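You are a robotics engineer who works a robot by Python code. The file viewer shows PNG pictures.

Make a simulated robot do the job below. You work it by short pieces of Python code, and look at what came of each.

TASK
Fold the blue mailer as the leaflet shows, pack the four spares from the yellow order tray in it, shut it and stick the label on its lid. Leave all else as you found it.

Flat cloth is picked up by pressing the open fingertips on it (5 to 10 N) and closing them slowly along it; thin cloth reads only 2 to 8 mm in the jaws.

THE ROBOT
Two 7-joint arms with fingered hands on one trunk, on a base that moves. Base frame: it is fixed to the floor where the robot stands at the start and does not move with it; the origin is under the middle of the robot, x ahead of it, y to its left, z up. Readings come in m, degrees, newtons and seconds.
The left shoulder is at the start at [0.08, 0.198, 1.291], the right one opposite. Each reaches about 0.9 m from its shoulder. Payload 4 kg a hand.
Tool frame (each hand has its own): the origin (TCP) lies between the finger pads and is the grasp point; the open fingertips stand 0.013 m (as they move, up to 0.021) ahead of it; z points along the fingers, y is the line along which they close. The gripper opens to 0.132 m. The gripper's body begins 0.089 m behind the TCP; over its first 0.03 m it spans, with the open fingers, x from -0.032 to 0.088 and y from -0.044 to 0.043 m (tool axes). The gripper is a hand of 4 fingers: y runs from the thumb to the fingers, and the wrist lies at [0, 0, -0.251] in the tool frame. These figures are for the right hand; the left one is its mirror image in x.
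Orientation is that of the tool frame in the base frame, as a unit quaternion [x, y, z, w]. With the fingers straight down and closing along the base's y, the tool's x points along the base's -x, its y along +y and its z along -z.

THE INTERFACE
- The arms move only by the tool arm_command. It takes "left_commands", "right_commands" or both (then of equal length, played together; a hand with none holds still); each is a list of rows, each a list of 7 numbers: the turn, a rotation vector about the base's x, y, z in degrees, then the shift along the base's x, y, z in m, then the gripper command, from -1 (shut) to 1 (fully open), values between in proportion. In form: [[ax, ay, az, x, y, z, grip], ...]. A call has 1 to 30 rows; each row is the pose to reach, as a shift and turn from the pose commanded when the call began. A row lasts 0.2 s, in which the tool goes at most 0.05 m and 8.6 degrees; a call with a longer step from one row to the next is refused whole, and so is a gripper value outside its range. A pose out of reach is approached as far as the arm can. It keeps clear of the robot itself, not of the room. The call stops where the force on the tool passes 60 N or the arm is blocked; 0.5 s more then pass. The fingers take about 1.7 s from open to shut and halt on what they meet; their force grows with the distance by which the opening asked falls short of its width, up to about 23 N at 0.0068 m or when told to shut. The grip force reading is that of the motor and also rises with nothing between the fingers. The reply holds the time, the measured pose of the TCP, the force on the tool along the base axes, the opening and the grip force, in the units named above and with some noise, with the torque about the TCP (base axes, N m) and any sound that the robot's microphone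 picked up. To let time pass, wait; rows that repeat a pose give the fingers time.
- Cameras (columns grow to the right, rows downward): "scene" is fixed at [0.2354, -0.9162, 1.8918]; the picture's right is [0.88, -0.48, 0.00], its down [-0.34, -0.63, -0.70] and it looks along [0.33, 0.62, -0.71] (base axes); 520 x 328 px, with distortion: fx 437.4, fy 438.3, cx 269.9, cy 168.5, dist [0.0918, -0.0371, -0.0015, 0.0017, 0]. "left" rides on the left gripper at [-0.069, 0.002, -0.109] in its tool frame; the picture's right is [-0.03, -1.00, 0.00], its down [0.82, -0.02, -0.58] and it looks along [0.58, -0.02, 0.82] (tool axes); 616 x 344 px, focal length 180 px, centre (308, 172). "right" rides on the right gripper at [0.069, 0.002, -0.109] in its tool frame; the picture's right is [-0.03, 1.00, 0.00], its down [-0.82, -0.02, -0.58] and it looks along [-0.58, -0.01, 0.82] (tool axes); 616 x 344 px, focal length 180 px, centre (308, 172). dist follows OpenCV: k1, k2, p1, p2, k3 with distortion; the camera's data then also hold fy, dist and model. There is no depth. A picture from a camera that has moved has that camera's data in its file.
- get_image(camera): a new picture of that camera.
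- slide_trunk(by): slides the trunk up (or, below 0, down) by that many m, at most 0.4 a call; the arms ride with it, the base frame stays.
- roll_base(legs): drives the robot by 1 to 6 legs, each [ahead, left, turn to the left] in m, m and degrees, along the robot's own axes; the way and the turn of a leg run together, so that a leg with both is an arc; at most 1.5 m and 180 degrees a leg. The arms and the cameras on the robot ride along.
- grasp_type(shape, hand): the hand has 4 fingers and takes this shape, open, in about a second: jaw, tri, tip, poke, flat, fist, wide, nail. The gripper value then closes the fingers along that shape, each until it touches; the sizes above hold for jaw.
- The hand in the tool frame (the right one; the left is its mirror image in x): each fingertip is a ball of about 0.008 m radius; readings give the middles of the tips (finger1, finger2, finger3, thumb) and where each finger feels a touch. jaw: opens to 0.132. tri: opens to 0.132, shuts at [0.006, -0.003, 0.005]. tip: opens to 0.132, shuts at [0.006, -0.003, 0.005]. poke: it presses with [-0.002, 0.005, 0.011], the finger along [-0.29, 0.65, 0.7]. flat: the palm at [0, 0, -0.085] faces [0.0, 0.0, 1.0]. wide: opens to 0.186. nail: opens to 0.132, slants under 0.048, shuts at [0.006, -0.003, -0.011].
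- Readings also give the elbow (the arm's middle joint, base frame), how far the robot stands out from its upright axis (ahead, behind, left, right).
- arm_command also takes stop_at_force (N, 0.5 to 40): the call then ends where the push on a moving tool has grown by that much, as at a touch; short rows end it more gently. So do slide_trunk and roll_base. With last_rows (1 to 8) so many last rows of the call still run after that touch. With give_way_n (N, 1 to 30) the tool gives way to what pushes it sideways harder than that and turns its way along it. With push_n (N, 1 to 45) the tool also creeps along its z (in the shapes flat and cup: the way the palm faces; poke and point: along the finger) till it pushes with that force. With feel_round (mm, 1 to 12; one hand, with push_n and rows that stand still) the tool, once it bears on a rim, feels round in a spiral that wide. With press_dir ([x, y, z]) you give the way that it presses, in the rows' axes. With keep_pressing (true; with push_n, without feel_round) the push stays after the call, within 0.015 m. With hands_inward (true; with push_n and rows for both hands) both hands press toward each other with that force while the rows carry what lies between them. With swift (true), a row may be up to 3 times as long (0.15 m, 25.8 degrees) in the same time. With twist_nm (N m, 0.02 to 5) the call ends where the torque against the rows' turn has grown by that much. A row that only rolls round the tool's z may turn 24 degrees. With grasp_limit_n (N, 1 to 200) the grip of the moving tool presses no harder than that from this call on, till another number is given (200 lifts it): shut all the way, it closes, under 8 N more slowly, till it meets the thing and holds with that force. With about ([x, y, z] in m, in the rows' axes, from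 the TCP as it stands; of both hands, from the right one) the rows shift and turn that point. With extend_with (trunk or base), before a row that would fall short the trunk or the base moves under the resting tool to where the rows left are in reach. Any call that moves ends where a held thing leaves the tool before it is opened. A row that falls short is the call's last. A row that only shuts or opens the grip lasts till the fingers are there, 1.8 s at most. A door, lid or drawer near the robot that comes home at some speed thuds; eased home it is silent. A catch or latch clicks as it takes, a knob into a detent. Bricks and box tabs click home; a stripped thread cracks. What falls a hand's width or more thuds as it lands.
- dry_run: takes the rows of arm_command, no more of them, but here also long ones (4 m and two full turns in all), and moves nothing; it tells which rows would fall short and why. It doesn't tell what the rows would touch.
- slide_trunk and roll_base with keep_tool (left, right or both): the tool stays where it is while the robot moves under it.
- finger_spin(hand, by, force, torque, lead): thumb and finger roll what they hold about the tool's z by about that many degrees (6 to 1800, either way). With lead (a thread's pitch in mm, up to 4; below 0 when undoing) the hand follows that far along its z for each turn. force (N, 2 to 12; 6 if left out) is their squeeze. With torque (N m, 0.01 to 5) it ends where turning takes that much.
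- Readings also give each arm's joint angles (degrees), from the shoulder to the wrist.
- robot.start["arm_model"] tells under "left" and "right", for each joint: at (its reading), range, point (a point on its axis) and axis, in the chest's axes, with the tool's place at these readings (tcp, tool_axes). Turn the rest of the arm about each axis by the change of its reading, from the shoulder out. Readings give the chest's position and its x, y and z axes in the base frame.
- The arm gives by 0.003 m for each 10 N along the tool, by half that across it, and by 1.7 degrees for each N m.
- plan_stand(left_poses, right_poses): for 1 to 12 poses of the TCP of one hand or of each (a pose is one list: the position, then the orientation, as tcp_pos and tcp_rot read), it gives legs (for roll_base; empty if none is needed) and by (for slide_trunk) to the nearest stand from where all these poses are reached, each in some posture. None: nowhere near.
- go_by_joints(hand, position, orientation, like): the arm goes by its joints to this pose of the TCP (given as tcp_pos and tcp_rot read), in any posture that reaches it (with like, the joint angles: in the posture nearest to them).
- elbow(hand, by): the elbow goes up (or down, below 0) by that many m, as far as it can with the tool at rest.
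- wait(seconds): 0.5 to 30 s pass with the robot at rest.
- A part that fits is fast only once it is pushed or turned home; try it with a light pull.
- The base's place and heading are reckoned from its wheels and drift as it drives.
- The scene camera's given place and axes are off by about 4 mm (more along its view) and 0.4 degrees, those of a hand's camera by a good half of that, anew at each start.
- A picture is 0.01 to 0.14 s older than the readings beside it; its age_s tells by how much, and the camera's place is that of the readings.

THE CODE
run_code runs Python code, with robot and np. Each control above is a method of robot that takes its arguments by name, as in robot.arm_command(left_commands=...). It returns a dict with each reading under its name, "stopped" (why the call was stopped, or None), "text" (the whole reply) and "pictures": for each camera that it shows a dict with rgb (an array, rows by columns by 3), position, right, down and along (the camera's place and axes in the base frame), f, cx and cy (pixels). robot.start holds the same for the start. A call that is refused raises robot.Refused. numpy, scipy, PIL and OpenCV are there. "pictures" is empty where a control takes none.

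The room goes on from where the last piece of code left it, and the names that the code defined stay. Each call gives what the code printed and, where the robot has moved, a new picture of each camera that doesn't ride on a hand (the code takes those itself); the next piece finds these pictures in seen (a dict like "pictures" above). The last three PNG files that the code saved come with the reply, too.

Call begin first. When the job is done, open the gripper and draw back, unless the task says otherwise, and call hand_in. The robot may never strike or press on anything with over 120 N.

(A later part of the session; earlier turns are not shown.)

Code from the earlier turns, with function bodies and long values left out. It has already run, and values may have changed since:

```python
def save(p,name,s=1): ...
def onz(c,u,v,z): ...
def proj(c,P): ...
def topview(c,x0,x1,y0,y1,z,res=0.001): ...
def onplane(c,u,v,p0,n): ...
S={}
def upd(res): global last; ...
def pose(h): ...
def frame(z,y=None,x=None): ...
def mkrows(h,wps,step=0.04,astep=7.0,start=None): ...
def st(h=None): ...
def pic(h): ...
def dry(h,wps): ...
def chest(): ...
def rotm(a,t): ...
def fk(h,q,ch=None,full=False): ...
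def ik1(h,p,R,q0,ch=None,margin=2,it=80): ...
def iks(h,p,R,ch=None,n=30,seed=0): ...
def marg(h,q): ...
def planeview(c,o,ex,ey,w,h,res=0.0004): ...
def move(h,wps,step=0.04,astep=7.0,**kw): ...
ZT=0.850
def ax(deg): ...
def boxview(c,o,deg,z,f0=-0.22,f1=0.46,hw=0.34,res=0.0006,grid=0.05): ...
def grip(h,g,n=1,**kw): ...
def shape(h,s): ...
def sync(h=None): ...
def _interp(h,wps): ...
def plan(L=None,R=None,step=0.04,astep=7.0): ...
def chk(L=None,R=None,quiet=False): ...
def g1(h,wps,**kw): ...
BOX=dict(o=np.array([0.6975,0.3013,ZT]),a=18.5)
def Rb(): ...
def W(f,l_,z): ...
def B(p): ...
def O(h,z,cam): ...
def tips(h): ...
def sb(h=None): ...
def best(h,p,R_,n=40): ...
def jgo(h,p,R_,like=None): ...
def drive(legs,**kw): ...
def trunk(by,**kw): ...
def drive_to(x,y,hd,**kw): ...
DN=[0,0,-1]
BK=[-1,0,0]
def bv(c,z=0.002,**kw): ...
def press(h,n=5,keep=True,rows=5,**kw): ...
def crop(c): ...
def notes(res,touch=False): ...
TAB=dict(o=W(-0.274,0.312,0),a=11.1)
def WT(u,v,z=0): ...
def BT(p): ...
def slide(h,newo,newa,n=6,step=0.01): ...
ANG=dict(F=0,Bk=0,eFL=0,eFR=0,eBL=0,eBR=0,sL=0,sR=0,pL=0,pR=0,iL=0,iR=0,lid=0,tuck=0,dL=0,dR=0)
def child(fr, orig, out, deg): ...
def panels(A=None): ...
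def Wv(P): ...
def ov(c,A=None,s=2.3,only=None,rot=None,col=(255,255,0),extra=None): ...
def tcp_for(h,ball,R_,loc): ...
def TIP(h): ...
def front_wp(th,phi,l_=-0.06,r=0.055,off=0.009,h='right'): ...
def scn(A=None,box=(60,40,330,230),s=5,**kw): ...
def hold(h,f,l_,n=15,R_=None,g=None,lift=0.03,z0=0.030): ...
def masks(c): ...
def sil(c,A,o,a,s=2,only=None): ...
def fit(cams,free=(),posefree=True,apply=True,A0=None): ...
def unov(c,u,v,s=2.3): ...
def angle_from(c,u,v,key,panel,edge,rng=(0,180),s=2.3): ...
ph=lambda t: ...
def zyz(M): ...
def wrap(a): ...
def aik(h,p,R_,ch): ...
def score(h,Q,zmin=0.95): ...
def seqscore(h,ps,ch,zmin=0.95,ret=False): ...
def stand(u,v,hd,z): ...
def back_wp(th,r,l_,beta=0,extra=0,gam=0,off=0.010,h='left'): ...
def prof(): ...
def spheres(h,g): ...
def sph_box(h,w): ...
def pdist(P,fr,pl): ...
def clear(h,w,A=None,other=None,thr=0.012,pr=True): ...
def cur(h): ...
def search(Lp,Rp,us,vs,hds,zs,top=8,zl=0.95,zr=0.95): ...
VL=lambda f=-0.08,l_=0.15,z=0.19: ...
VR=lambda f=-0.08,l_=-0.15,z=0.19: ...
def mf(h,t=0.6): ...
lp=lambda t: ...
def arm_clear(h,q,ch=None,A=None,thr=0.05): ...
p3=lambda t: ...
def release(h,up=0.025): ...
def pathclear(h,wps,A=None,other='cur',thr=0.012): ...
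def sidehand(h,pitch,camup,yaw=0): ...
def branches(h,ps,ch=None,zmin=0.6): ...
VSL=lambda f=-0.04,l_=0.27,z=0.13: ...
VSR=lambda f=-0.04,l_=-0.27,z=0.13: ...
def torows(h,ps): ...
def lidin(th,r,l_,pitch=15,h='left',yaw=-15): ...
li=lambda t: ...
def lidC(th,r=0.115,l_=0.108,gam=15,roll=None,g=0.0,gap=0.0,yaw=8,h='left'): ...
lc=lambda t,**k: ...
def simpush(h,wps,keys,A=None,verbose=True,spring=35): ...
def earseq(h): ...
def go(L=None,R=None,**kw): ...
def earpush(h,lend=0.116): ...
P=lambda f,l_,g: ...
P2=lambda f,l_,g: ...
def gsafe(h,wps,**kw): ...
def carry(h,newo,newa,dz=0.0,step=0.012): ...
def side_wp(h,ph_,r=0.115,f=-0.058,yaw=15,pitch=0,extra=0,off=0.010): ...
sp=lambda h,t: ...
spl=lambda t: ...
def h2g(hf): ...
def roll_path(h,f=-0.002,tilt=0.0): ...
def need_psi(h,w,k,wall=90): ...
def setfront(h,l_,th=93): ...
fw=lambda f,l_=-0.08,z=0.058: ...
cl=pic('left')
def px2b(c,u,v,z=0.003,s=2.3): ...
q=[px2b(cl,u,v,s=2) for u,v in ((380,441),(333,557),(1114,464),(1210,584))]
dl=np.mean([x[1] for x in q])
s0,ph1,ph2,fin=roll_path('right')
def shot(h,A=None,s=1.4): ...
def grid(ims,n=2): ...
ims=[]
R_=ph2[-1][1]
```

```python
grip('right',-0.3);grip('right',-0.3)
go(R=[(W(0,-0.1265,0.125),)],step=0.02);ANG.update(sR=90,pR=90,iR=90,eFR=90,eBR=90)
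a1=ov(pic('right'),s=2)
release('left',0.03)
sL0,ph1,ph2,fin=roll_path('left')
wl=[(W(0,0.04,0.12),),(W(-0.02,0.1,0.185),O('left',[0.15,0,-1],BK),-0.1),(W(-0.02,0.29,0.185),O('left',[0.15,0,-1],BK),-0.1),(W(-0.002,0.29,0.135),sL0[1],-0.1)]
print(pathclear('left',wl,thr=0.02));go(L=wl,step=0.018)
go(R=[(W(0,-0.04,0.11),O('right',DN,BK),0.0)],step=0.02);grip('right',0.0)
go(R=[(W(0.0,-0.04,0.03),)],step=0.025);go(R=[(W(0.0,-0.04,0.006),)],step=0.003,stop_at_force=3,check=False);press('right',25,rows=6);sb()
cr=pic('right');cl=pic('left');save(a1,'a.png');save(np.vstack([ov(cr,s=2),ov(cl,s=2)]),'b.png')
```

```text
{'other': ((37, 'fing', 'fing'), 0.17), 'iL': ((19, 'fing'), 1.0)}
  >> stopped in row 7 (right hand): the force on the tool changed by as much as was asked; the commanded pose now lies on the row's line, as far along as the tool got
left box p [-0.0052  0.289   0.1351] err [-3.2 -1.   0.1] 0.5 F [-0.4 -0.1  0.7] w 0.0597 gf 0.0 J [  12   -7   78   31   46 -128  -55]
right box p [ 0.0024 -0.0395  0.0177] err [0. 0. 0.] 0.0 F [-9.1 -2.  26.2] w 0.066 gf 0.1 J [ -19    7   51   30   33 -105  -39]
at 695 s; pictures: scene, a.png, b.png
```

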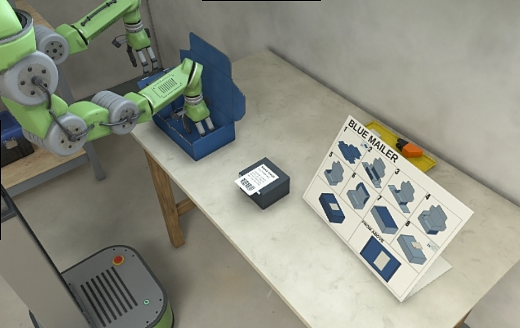

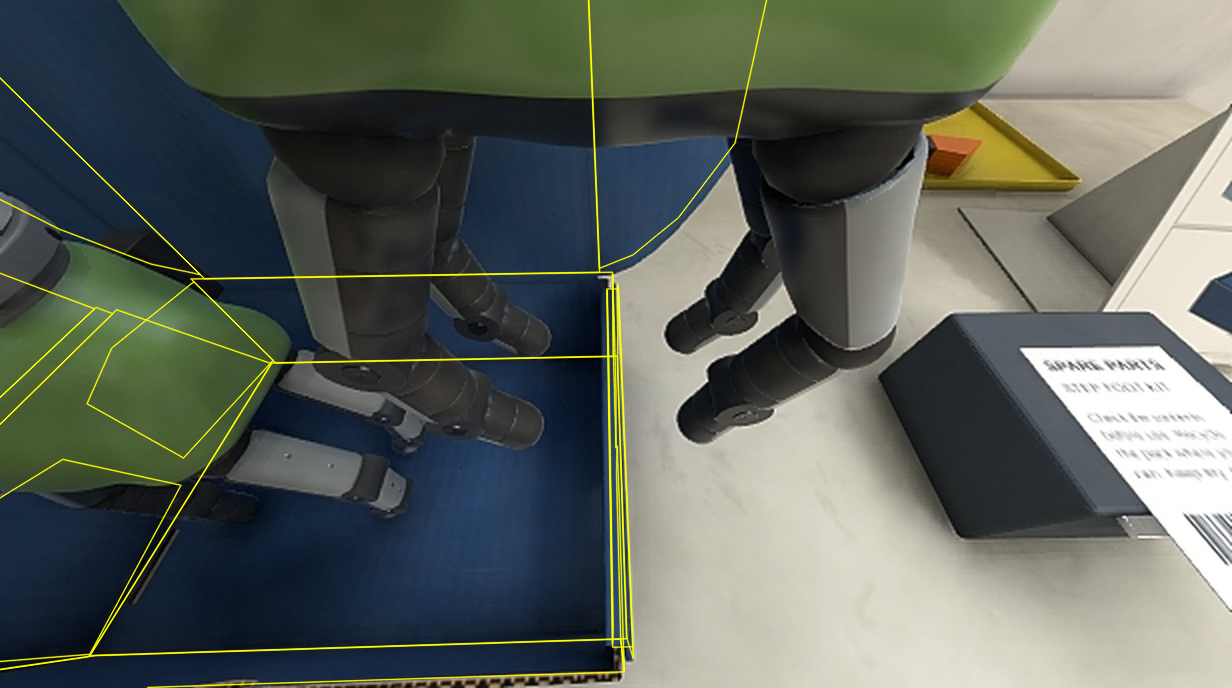

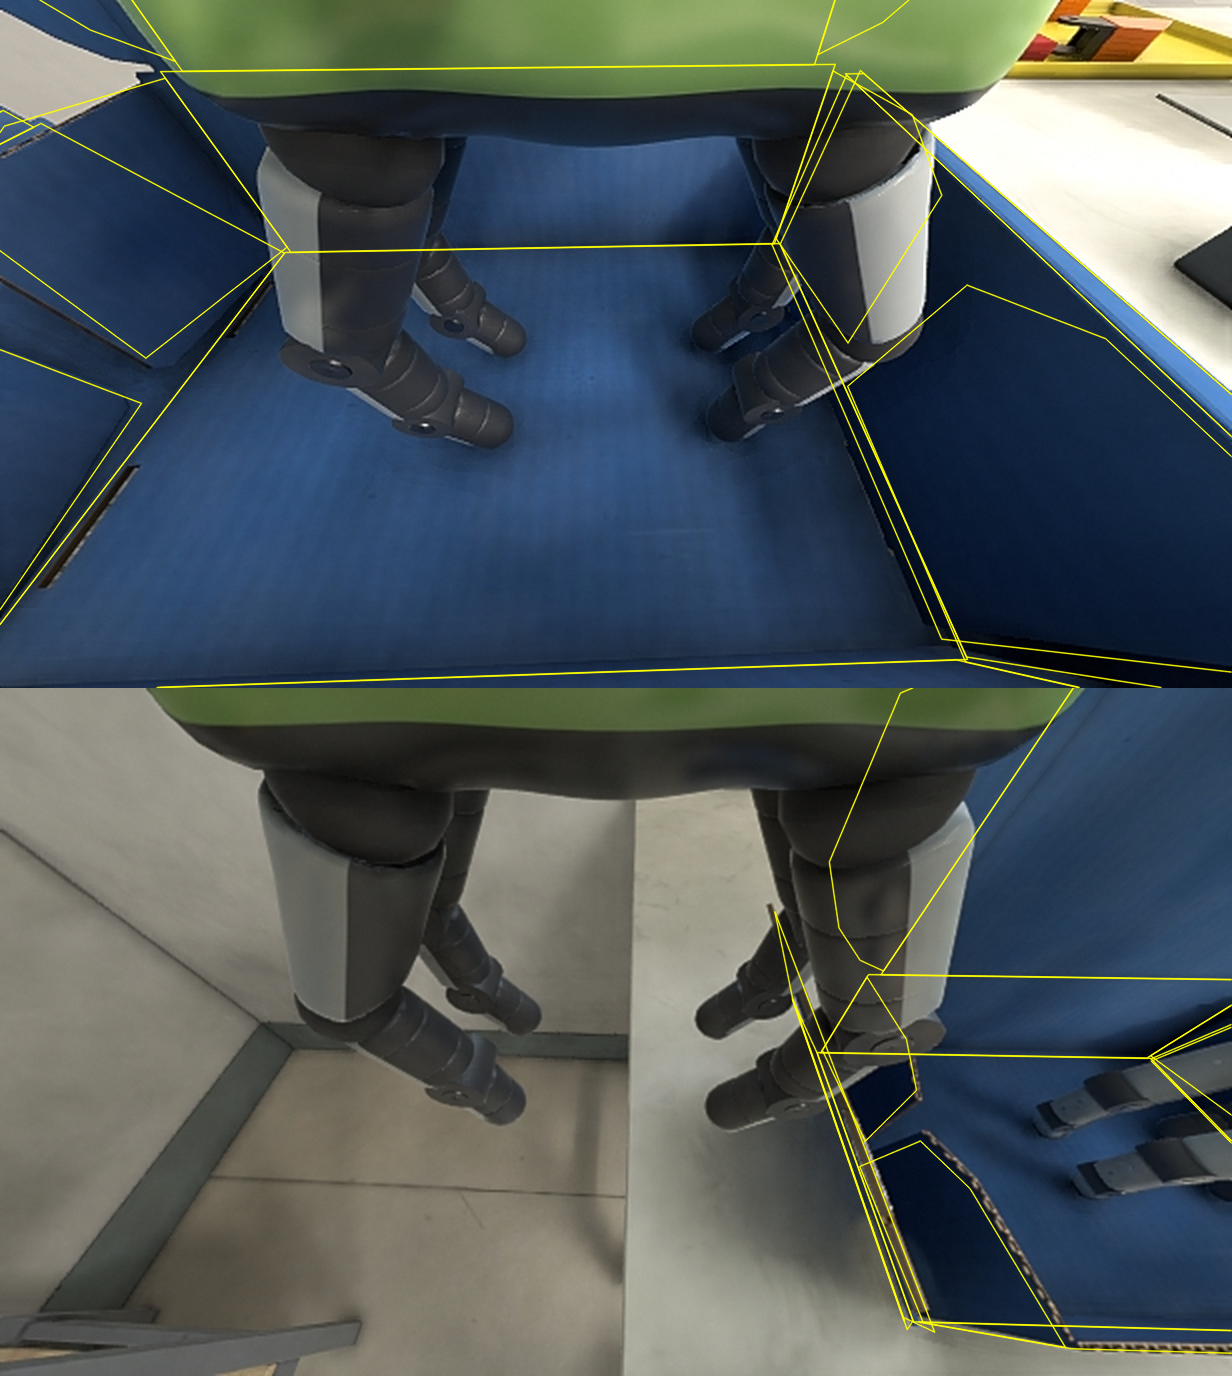

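```python
ANG['Bk']=84
grip('left',-0.1,grasp_limit_n=200)
ims=[]
go(L=[ph1[0]],step=0.008);print(mf('left'));ims.append(shot('left'))
go(L=ph1[1:3],step=0.005);print(mf('left'))
go(L=ph1[3:],step=0.004);print(mf('left'));ims.append(shot('left'));notes(last,True)
if np.linalg.norm(S['left_force'])<7:
  for w in ph2:
    gsafe('left',[w],step=0.003);print(mf('left',0.5),S['left_grip_width'],S['left_gripper_force']);notes(last,True)
    if np.linalg.norm(S['left_force'])>10: break
ims.append(shot('left'));ims.append(shot('right'));sb();save(grid(ims),'a.png')
```

```text
[-0.2  0.3  0.2]
[-0.1  1.3  1.9]
[0.4 0.6 2.1]
  >> left_touch: [[-0.0198, 0.0385, 0.0151], -, -, -]
  >> right_touch: [[0.0201, 0.0418, 0.0138], [-0.0166, 0.0422, 0.0142], [-0.017, -0.0423, 0.0138], -]
[-0.2 -0.4  1.8] 0.0601 0.1
  >> left_touch: [[-0.0207, 0.0398, 0.015], -, -, -]
  >> right_touch: [[0.0201, 0.0423, 0.0138], -, [-0.0163, -0.0424, 0.0141], -]
[ 0.6 -0.4  1.9] 0.0494 0.1
  >> left_touch: [[-0.0206, 0.0331, 0.0142], [0.0146, 0.0302, 0.0132], -, -]
  >> right_touch: [[0.02, 0.0421, 0.014], [-0.0161, 0.0428, 0.0142], [-0.017, -0.0417, 0.015], -]
[0.6 1.7 2.4] 0.034 3.8
  >> left_touch: [[-0.018, 0.0141, 0.006], [0.0185, 0.0128, 0.0056], [0.018, -0.0176, 0.0042], [-0.0177, -0.0169, 0.0042]]
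  >> right_touch: [[0.0198, 0.042, 0.0139], -, [-0.0165, -0.0424, 0.0141], -]
[-2.2  4.2 11.4] 0.0272 7.1
  >> left_touch: [[-0.0181, 0.0104, 0.0039], [0.0183, 0.0096, 0.0038], [0.0183, -0.0116, 0.0022], [-0.0176, -0.0121, 0.0031]]
  >> right_touch: [[0.0211, 0.0426, 0.0142], [-0.015, 0.0421, 0.0142], [-0.0156, -0.0423, 0.0136], -]
left box p [-0.0034  0.1208  0.0436] err [-1.4 -0.5  5.6] 0.5 F [-1.5  4.4 12.1] w 0.0272 gf 7.1 J [ -10   -4   66   28   35 -110  -44]
right box p [ 0.0026 -0.0387  0.0162] err [ 0.2  0.8 -1.5] 0.2 F [-3.8 -2.8 24.2] w 0.0666 gf 0.1 J [ -19    7   50   30   33 -105  -39]
at 715 s; pictures: scene, a.png
```

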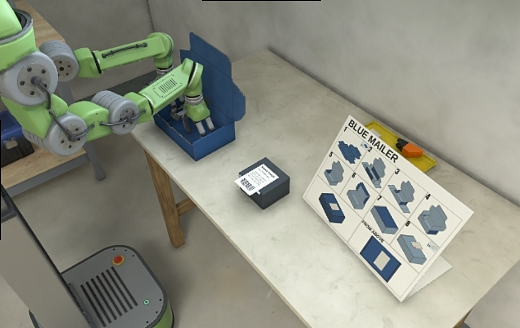

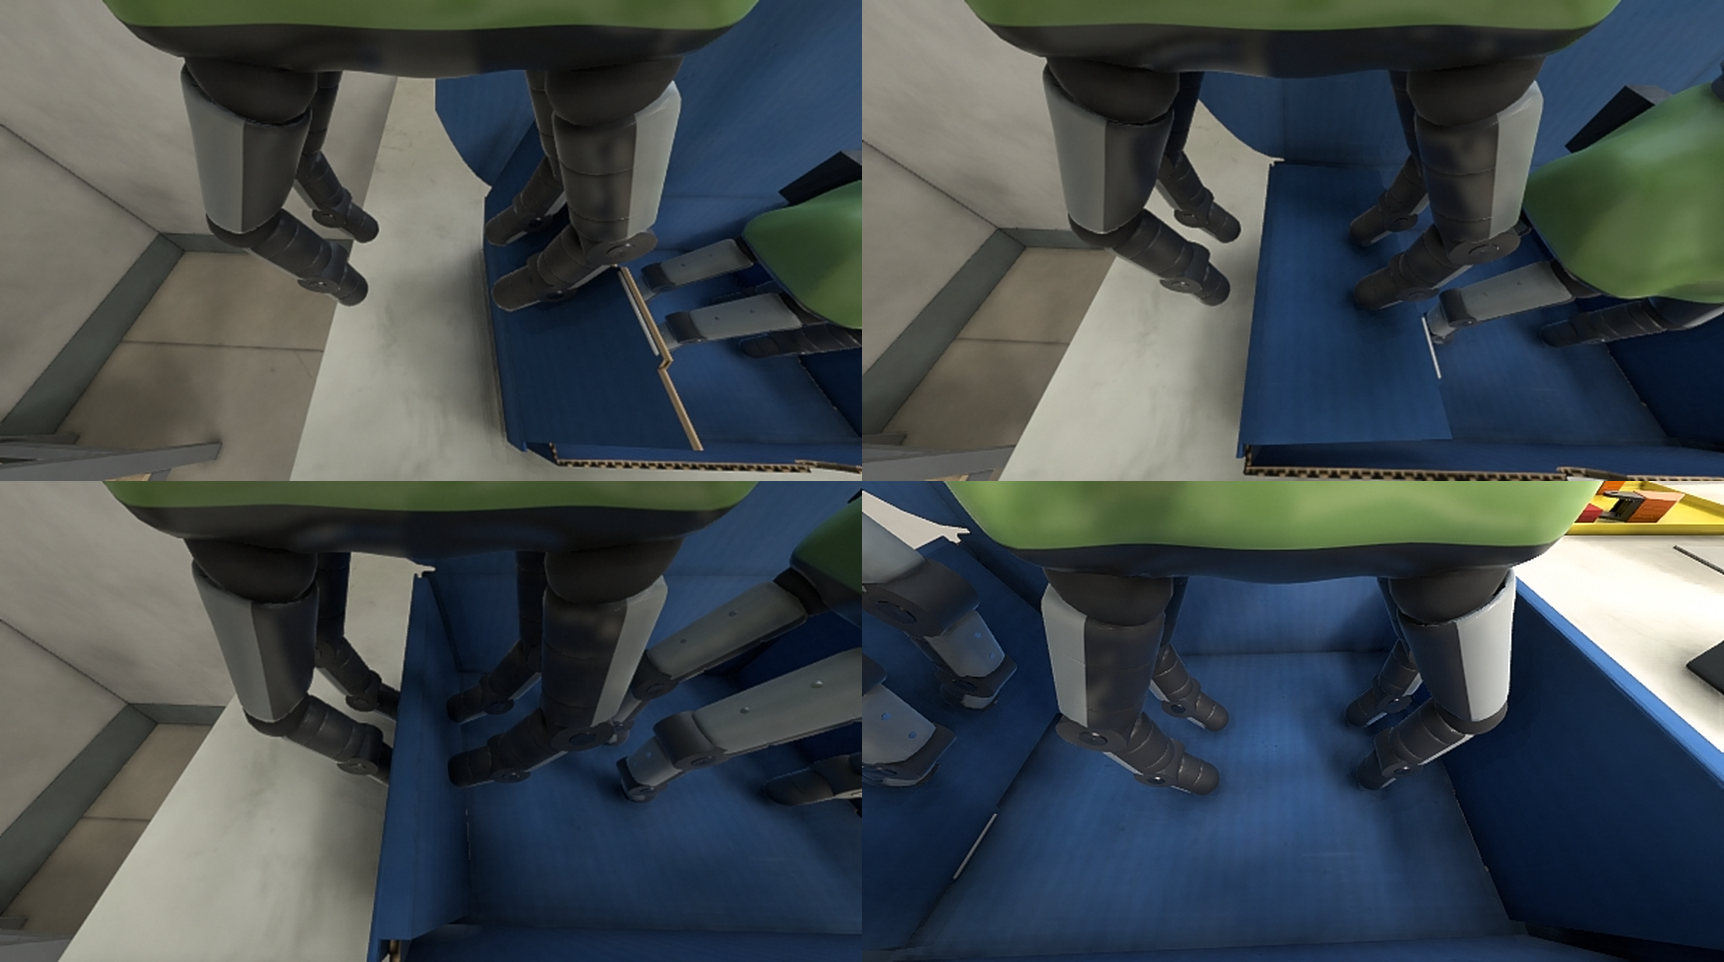

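```python
R_=ph2[-1][1]
for L,g in ((0.124,-0.72),(0.126,-0.82),(0.1265,-1.0)):
    gsafe('left',[(W(-0.002,L,0.043),R_,g)]*3,step=0.003);print(mf('left',0.7),S['left_grip_width'],S['left_gripper_force']);notes(last,True)
save(grid([shot('left',s=1.6),shot('right',s=1.6)],1),'a.png')
```

```text
[0.4 2.  3. ] 0.0247 22.3
  >> left_touch: [[-0.0181, 0.0093, 0.0028], [0.018, 0.0081, 0.0036], [0.0175, -0.0112, 0.0016], [-0.0188, -0.0101, 0.0035]]
  >> right_touch: [[0.0212, 0.0431, 0.0143], [-0.016, 0.0427, 0.014], [-0.0157, -0.0415, 0.0138], -]
[-1.  -0.9  1. ] 0.0235 23.1
  >> left_touch: [[-0.018, 0.0078, 0.0005], [0.0182, 0.008, 0.003], [0.0174, -0.0096, 0.0021], [-0.0196, -0.0084, 0.0025]]
  >> right_touch: [[0.0199, 0.0429, 0.0134], [-0.0157, 0.0419, 0.0146], [-0.0168, -0.0414, 0.0141], -]
[0.1 3.7 1. ] 0.0177 23.3
  >> left_touch: [[-0.0186, 0.0037, 0.002], [0.0178, 0.0041, 0.0022], [0.0184, -0.007, 0.0025], [-0.0186, -0.0063, 0.0019]]
  >> right_touch: [[0.0194, 0.0422, 0.0143], -, [-0.0174, -0.0429, 0.0145], -]
at 720 s; pictures: scene, a.png
```

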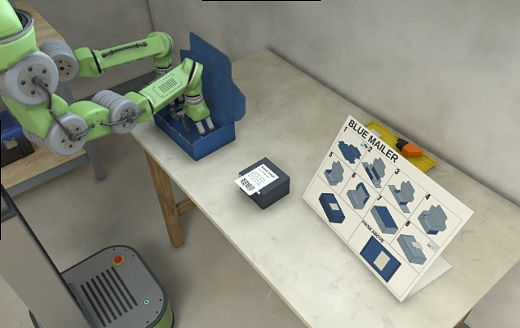

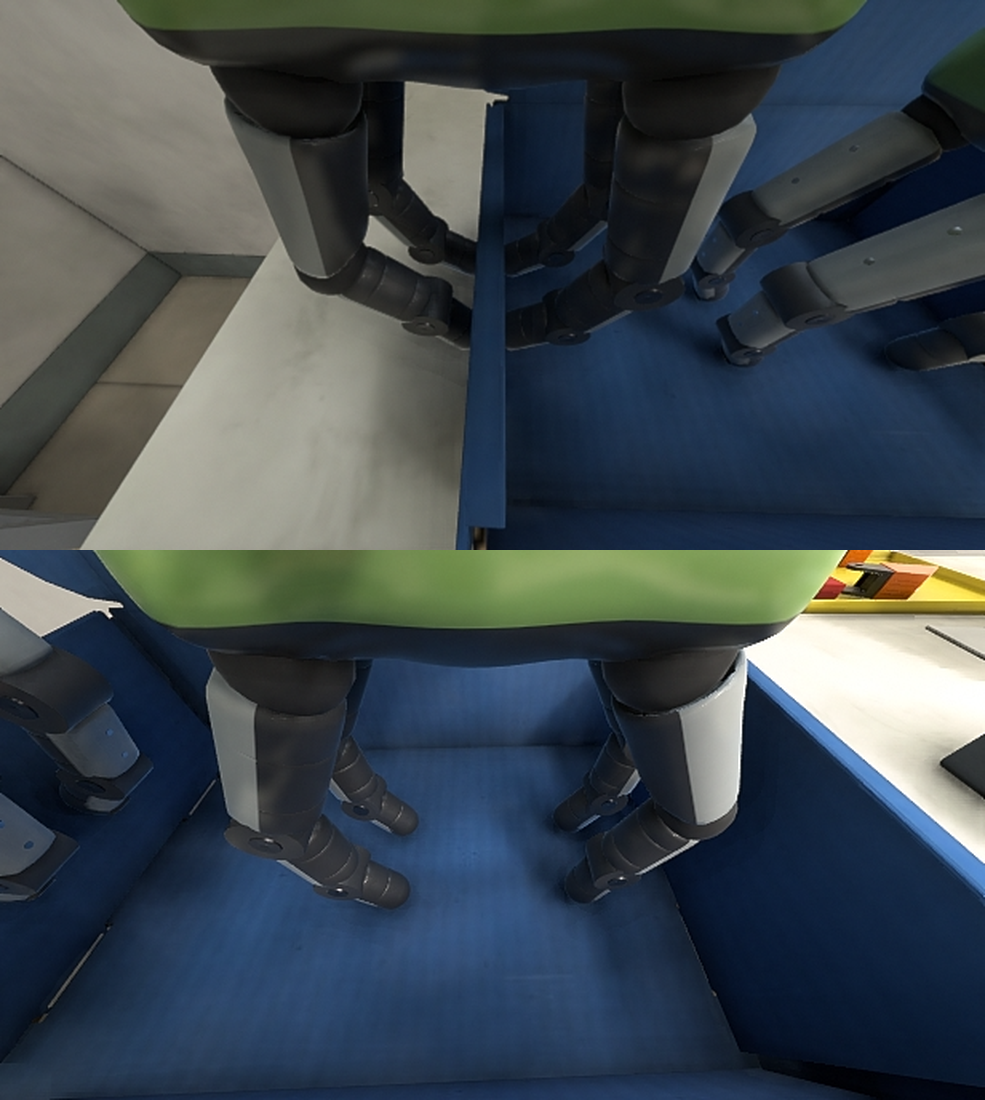

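```python
for L in (0.1285,0.1305):
    gsafe('left',[(W(-0.002,L,0.043),R_,-1.0)]*3,step=0.003);print(mf('left',0.7),S['left_grip_width'],S['left_gripper_force']);notes(last,True)
c=pic('right');save(np.rot90(c['rgb'],2)[100:344,0:200],'a.png',4)
```

```text
[-1.6  1.   1. ] 0.0179 22.8
  >> left_touch: [[-0.0184, 0.0029, 0.0028], [0.0178, 0.0037, 0.0019], [0.0185, -0.0059, 0.0022], [-0.0194, -0.0056, 0.0015]]
  >> right_touch: [[0.0199, 0.0426, 0.0146], -, [-0.0174, -0.0426, 0.0142], -]
[-1.3 -3.   0.9] 0.0172 23.1
  >> left_touch: [[-0.0175, 0.0042, 0.0017], [0.0178, 0.0037, 0.0022], [0.0179, -0.0054, 0.0026], [-0.019, -0.0052, 0.0016]]
  >> right_touch: [[0.0193, 0.0433, 0.0138], -, [-0.0167, -0.0413, 0.014], -]
at 723 s; pictures: scene, a.png
```

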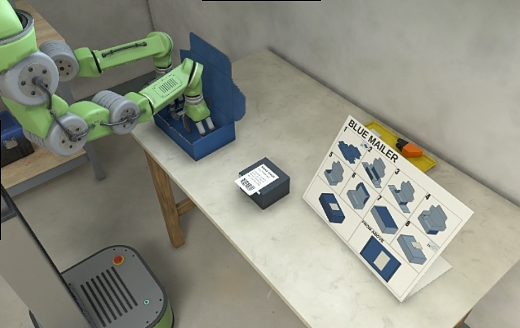

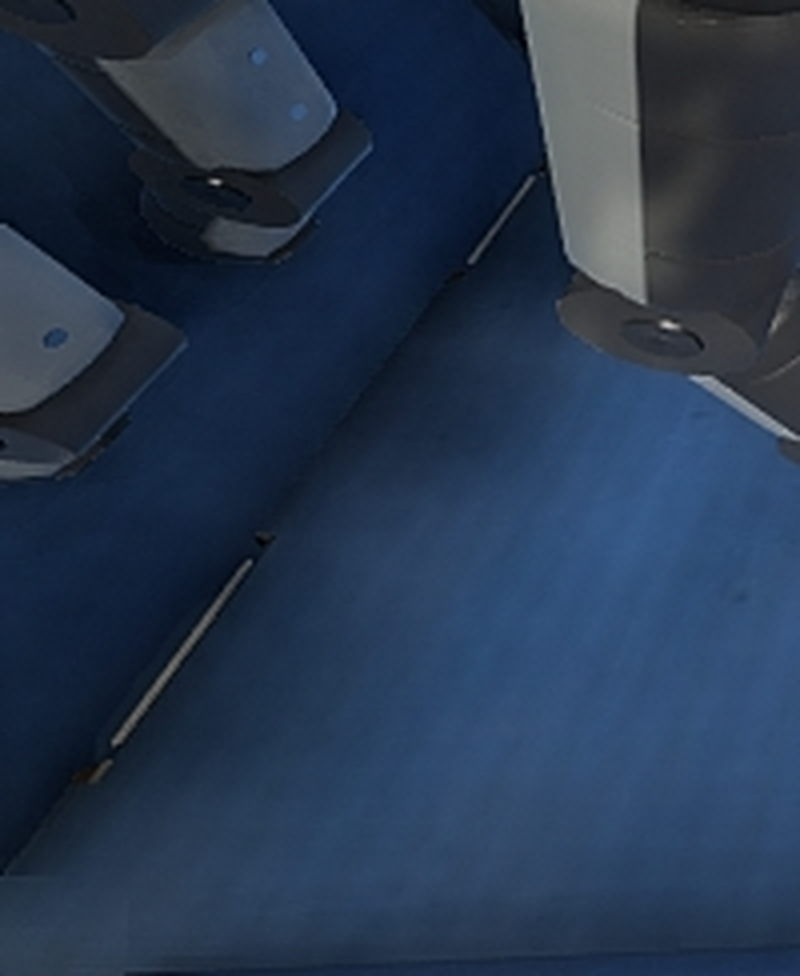

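```python
for z in (0.041,0.039):
    gsafe('left',[(W(-0.002,0.1295,z),R_,-1.0)]*3,step=0.003);print(mf('left',0.7),S['left_grip_width'],S['left_gripper_force']);notes(last,False)
c=pic('right');save(np.rot90(c['rgb'],2)[100:344,0:200],'a.png',4)
```

```text
[-2.5 -0.8  2.8] 0.0177 22.9
[-2.9  0.1  6.9] 0.0171 22.7
at 726 s; pictures: scene, a.png
```

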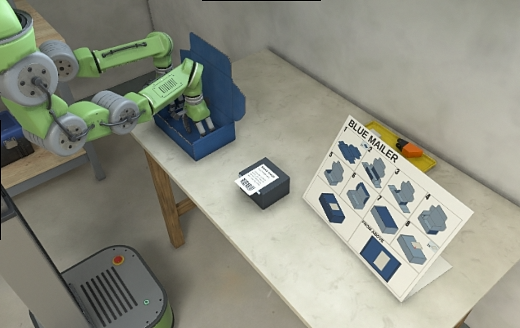

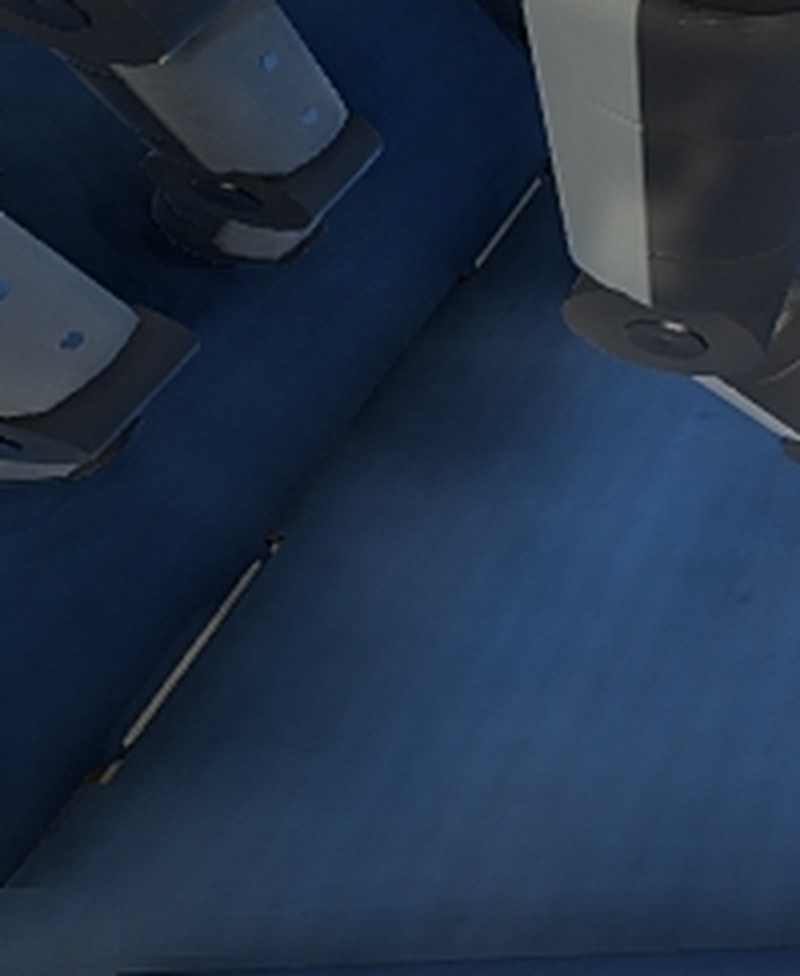

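```python
def tabshot(): return np.rot90(pic('right')['rgb'],2)[100:344,0:200]
gsafe('left',[(W(-0.002,0.129,0.044),R_,-1.0)]*2,step=0.003)
grip('left',-0.62);grip('left',-0.62);print(mf('left'),S['left_grip_width'],S['left_gripper_force']);notes(last,True);ims=[tabshot()]
gsafe('left',[(W(-0.002,0.127,0.024),R_,-0.62)],step=0.003);print(mf('left'),S['left_grip_width'],S['left_gripper_force']);notes(last,True);ims.append(tabshot())
grip('left',-1.0);print(mf('left',1.0),S['left_grip_width'],S['left_gripper_force']);notes(last,True);ims.append(tabshot())
save(np.hstack(ims),'a.png',2.8)
```

```text
>> heard: click, click
[-0.  -0.3 -0. ] 0.0231 0.0
  >> right_touch: [[0.0206, 0.0419, 0.0143], -, [-0.0167, -0.0426, 0.0146], -]
[ 0.  -0.  -0.2] 0.0249 0.1
  >> right_touch: [[0.0198, 0.0419, 0.0139], -, [-0.0171, -0.042, 0.0138], -]
[0.2 0.  0.3] 0.0085 23.1
  >> left_touch: [[-0.0184, 0.0022, 0.0039], [0.0182, 0.002, 0.0039], [0.0178, -0.0073, 0.0048], [-0.0192, -0.0077, 0.0044]]
  >> right_touch: [[0.0201, 0.0413, 0.0141], -, [-0.0174, -0.042, 0.0144], -]
at 734 s; pictures: scene, a.png
```

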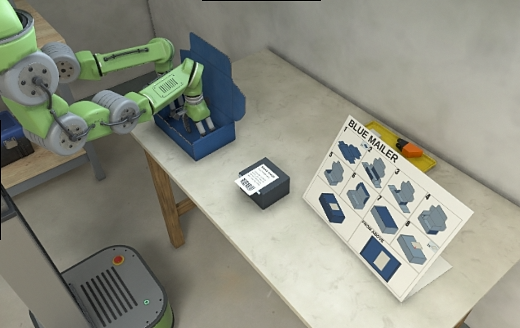

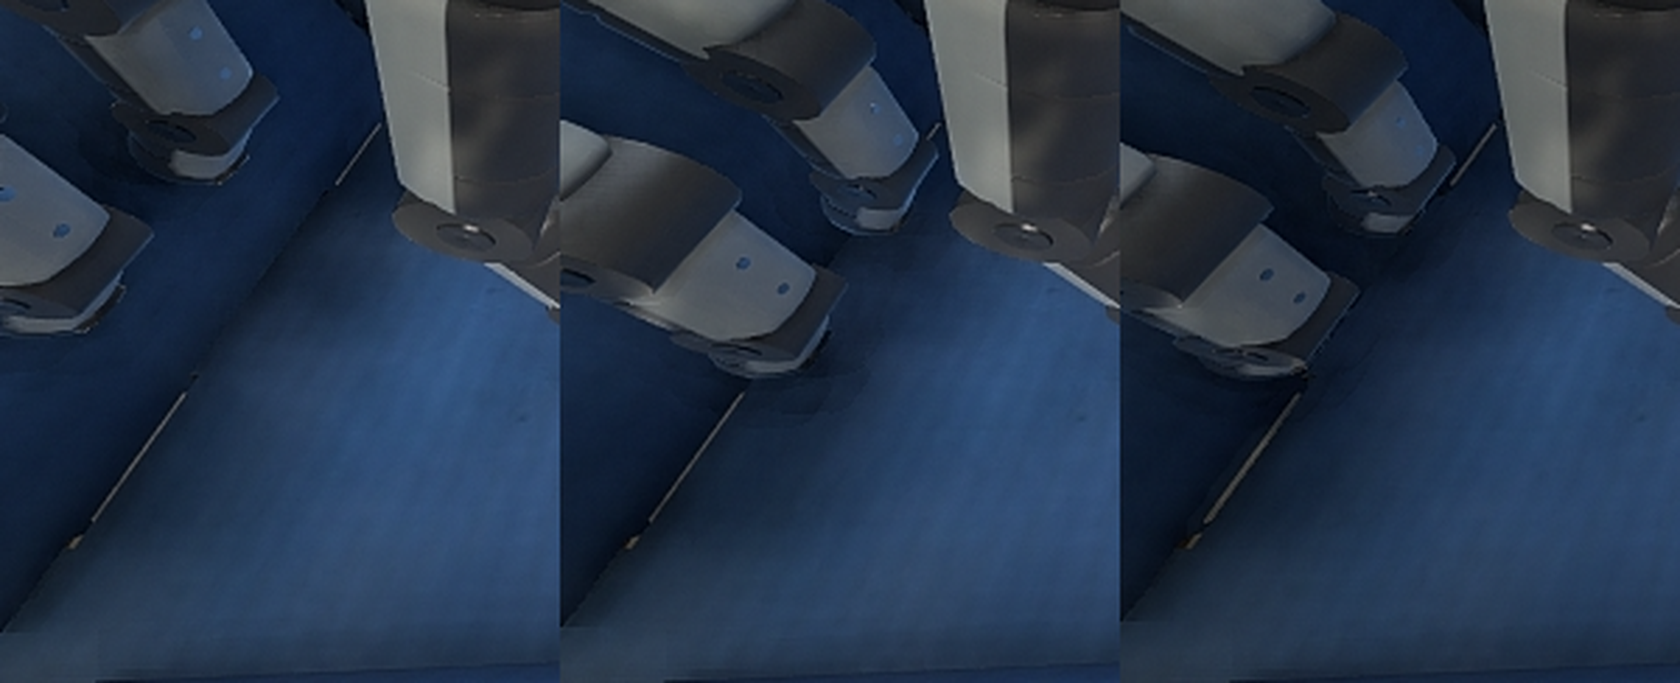

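```python
grip('left',-0.3);grip('left',-0.3);a1=tabshot()
go(L=[(W(0,0.127,0.125),)],step=0.02);ANG.update(sL=90,pL=90,iL=90,eFL=90,eBL=90)
release('right',0.03)
go(L=[(W(-0.03,0.2,0.16),O('left',[0.1,-0.2,-1],[-1,-1,0]),1.0),(W(0.0,0.17,0.16),sidehand('left',45,1,5),1.0)],R=[(W(0,-0.04,0.12),),(W(-0.02,-0.15,0.16),O('right',[0.1,0.2,-1],[-1,1,0]),1.0),(W(0.0,-0.17,0.16),sidehand('right',45,1,5),1.0)],step=0.02);sb()
cl=pic('left');cr=pic('right');fit([cl,cr],['Bk','F','lid']);save(np.vstack([ov(cl,s=2.3,only=[])[:520],ov(cr,s=2.3,only=[])[:520]]),'b.png');save(a1,'a.png',3)
```

```text
left box p [-0.0009  0.1687  0.1596] err [-0.9 -1.3 -0.4] 0.5 F [ 0.  -0.3 -0.5] w 0.1316 gf 0.1 J [  19   -6   90    3   84 -119   29]
right box p [ 0.0004 -0.1719  0.159 ] err [ 0.4 -1.9 -1. ] 0.3 F [-0.6  1.1  0.3] w 0.1321 gf 0.2 J [  19   -1   84    4   85 -121   29]
fit 7204 -> 921 shift [0.007  0.0025] da 0.7 {'Bk': np.float64(84.0), 'F': np.float64(86.5), 'lid': np.float64(1.5)} table uv [ 0.182 -0.276] a 12.8
at 746 s; pictures: scene, b.png, a.png
```

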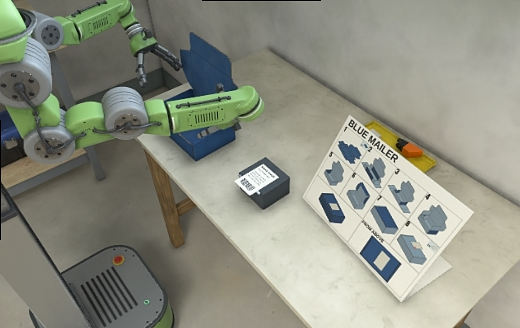

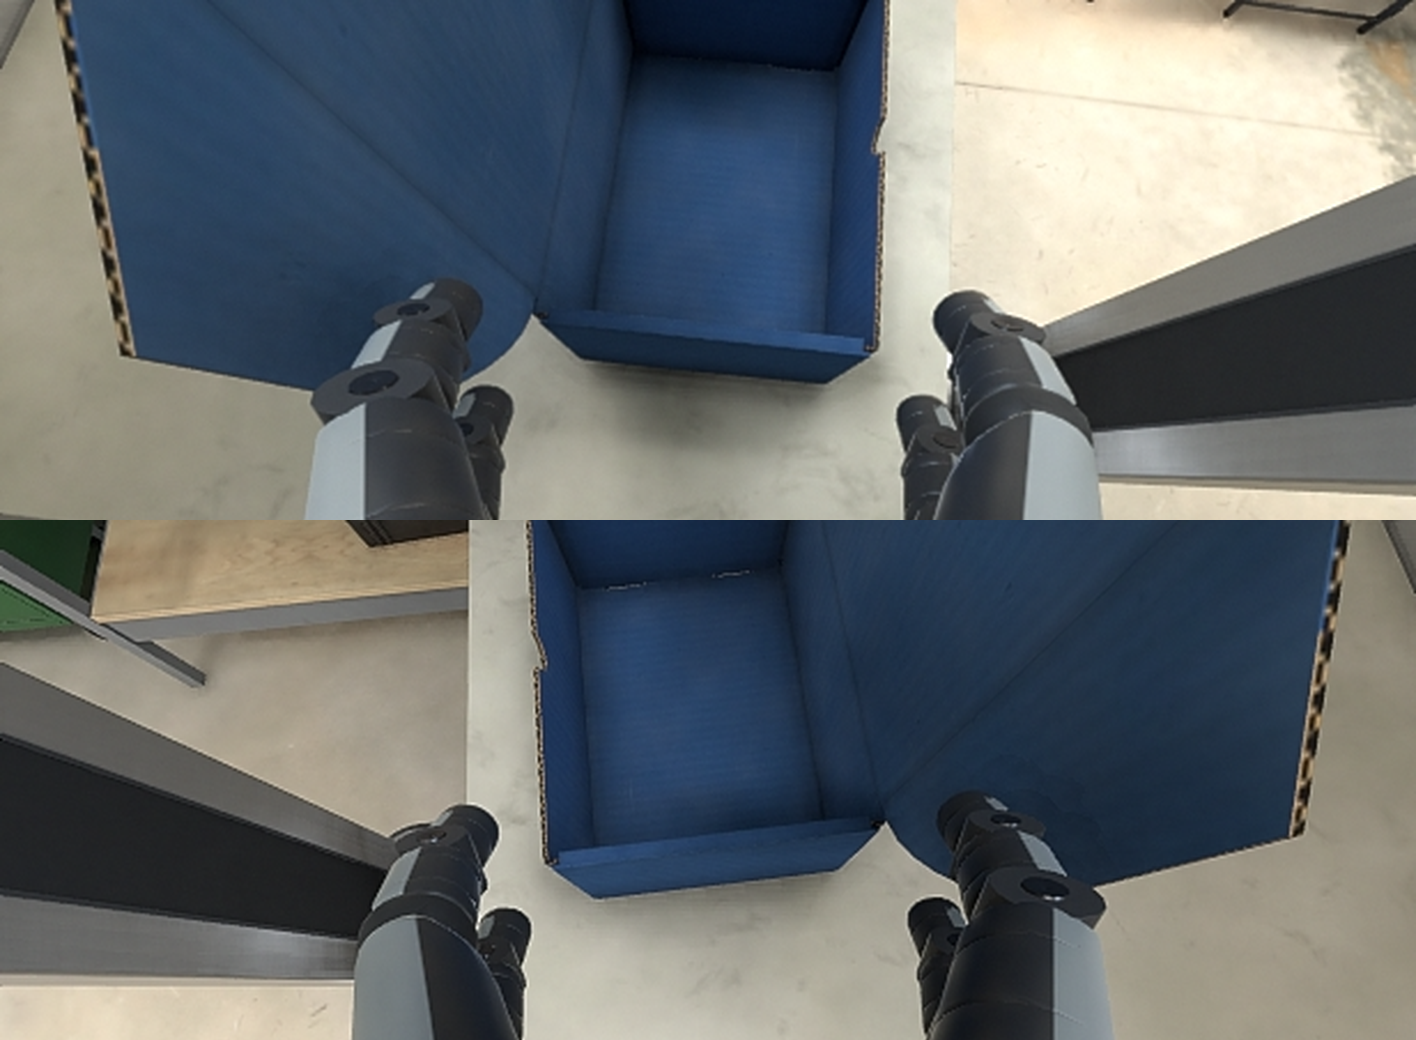

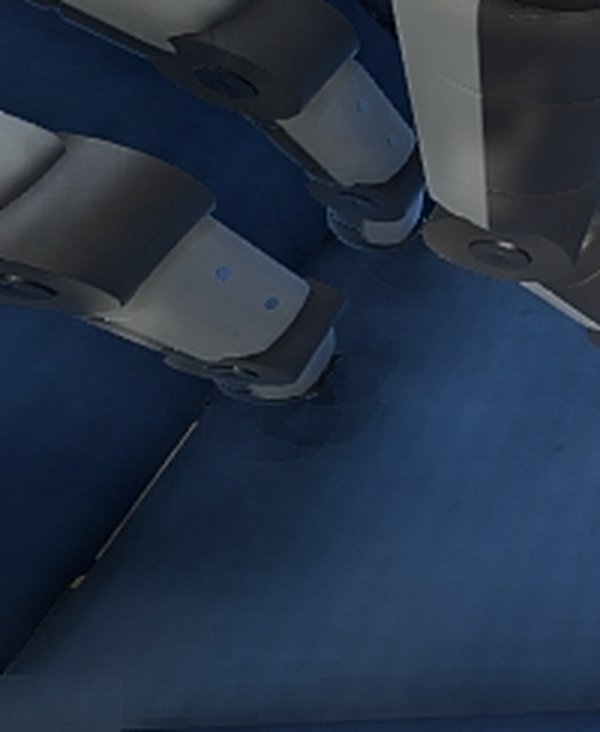

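```python
import inspect
print(BOX, TAB)
print(ANG)
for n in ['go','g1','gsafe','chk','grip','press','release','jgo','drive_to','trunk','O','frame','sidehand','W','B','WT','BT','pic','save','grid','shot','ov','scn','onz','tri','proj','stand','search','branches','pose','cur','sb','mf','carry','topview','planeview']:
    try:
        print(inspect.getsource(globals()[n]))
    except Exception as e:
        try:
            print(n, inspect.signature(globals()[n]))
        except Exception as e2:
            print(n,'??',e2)
c=pic('scene'); save(c['rgb'],'sc.png',2)
```

```text
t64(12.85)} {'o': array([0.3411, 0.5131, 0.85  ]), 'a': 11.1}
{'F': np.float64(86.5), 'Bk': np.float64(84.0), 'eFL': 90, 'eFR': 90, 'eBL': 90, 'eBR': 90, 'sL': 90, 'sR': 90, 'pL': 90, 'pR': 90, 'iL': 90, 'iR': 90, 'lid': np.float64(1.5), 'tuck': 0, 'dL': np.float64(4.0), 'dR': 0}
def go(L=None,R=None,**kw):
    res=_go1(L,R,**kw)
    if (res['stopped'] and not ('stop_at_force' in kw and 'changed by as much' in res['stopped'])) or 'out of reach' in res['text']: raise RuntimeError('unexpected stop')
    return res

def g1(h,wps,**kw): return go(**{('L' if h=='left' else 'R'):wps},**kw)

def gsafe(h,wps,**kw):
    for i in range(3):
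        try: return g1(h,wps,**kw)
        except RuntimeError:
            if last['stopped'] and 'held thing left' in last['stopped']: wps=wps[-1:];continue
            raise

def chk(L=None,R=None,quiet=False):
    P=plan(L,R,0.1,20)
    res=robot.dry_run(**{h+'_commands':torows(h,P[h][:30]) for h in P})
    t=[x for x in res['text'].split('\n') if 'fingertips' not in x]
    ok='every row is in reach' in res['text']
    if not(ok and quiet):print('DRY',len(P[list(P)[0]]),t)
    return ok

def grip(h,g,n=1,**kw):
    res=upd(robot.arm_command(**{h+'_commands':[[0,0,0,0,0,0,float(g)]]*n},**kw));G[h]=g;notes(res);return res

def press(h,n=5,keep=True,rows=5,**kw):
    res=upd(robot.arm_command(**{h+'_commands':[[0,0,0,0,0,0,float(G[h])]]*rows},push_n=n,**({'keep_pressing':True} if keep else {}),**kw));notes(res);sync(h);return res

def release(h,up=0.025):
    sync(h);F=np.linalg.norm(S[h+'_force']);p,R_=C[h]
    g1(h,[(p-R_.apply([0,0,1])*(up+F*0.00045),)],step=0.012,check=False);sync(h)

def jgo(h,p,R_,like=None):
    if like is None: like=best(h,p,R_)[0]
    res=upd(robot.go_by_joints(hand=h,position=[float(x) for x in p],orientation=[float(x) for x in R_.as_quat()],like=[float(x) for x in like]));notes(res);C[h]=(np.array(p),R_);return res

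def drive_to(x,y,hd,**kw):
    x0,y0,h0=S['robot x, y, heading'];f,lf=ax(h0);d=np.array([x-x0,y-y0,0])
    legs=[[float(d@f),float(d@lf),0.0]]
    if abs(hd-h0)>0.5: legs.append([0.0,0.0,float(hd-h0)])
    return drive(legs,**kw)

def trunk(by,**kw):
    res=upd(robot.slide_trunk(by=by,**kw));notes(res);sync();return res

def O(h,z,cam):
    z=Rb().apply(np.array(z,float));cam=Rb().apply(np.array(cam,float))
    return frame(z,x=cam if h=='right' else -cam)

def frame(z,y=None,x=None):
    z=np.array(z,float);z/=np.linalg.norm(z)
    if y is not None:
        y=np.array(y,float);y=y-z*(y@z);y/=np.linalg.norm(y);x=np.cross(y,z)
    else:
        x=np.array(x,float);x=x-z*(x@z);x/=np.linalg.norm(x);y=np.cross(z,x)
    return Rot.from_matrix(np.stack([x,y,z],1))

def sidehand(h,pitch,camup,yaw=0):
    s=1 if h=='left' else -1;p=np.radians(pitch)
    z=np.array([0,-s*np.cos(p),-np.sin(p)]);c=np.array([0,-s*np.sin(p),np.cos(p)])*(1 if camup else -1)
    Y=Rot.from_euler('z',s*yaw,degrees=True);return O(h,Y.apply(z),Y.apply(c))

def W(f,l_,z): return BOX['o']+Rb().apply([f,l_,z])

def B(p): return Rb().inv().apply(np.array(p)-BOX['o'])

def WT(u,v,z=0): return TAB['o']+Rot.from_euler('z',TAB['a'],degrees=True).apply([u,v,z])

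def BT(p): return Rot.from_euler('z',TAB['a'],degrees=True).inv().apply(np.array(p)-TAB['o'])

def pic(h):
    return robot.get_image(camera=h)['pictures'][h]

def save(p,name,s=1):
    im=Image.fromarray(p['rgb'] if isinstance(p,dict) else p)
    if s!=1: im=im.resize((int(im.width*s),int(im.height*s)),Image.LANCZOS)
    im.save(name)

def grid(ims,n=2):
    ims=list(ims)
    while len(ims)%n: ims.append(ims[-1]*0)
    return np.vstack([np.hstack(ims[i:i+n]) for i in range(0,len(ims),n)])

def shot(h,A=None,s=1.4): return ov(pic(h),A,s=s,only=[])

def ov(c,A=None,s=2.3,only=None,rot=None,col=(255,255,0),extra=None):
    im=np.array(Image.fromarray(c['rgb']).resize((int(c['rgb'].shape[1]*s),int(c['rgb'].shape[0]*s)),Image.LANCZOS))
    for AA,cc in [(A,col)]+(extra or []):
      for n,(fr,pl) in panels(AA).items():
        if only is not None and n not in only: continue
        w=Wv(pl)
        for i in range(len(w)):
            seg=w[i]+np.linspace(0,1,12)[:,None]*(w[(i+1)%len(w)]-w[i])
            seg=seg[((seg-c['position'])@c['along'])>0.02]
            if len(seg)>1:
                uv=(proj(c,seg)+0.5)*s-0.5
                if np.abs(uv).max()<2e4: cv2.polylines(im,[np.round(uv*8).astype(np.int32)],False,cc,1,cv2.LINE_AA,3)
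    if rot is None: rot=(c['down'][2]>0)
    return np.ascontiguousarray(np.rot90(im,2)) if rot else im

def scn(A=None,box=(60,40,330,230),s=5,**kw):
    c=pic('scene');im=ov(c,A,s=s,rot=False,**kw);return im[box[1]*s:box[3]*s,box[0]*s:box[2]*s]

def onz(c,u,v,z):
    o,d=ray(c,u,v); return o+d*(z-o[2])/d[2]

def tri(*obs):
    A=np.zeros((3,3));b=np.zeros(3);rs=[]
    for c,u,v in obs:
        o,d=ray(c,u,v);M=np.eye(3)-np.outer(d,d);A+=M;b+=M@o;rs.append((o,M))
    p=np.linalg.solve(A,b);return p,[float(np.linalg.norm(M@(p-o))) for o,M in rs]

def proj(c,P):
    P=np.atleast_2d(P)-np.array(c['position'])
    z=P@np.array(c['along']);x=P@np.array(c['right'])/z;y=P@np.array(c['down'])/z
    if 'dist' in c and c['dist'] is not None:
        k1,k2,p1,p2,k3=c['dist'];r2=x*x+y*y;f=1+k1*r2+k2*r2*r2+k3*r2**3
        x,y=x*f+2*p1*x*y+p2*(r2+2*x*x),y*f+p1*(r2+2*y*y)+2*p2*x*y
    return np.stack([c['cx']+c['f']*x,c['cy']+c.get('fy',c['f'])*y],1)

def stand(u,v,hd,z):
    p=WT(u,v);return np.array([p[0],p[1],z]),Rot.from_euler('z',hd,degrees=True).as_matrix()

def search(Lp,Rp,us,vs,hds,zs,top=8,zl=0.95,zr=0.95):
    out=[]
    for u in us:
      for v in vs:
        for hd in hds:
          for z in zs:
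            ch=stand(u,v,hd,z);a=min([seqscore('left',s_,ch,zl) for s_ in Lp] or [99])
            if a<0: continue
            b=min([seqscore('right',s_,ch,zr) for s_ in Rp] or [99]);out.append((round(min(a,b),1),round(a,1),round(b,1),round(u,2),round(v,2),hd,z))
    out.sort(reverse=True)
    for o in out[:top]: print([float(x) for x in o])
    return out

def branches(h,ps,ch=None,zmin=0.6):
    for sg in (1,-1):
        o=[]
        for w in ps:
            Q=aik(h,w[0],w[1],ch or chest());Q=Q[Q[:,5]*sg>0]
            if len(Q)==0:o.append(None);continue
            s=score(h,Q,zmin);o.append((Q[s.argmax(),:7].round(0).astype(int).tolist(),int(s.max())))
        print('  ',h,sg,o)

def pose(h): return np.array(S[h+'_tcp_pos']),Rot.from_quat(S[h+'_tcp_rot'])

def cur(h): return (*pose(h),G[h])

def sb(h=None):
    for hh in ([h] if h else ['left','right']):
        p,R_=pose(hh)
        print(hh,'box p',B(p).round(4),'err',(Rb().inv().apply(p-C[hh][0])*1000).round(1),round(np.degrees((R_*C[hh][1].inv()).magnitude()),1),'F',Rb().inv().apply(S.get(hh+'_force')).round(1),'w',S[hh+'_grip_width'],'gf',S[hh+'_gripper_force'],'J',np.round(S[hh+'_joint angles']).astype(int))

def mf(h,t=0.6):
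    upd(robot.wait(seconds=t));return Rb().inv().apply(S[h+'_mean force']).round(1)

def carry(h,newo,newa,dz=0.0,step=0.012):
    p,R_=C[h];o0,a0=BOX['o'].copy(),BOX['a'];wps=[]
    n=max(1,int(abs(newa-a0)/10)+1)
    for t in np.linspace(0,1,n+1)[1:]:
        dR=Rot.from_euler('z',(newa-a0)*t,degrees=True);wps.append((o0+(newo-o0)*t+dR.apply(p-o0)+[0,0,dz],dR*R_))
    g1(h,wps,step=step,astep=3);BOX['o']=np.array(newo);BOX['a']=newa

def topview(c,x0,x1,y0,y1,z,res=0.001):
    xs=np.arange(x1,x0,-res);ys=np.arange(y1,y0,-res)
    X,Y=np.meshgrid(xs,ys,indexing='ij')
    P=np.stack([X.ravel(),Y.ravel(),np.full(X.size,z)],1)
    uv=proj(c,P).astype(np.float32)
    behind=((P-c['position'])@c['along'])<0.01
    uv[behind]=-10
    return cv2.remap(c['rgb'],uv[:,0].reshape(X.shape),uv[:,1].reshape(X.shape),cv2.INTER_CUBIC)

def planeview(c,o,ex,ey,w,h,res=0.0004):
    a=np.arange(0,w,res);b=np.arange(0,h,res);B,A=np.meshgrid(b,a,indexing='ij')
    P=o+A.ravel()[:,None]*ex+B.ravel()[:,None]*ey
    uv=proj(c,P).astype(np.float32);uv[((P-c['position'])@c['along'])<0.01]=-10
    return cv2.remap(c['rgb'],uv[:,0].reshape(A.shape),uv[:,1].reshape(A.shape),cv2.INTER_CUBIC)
at 746 s; pictures: sc.png
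```

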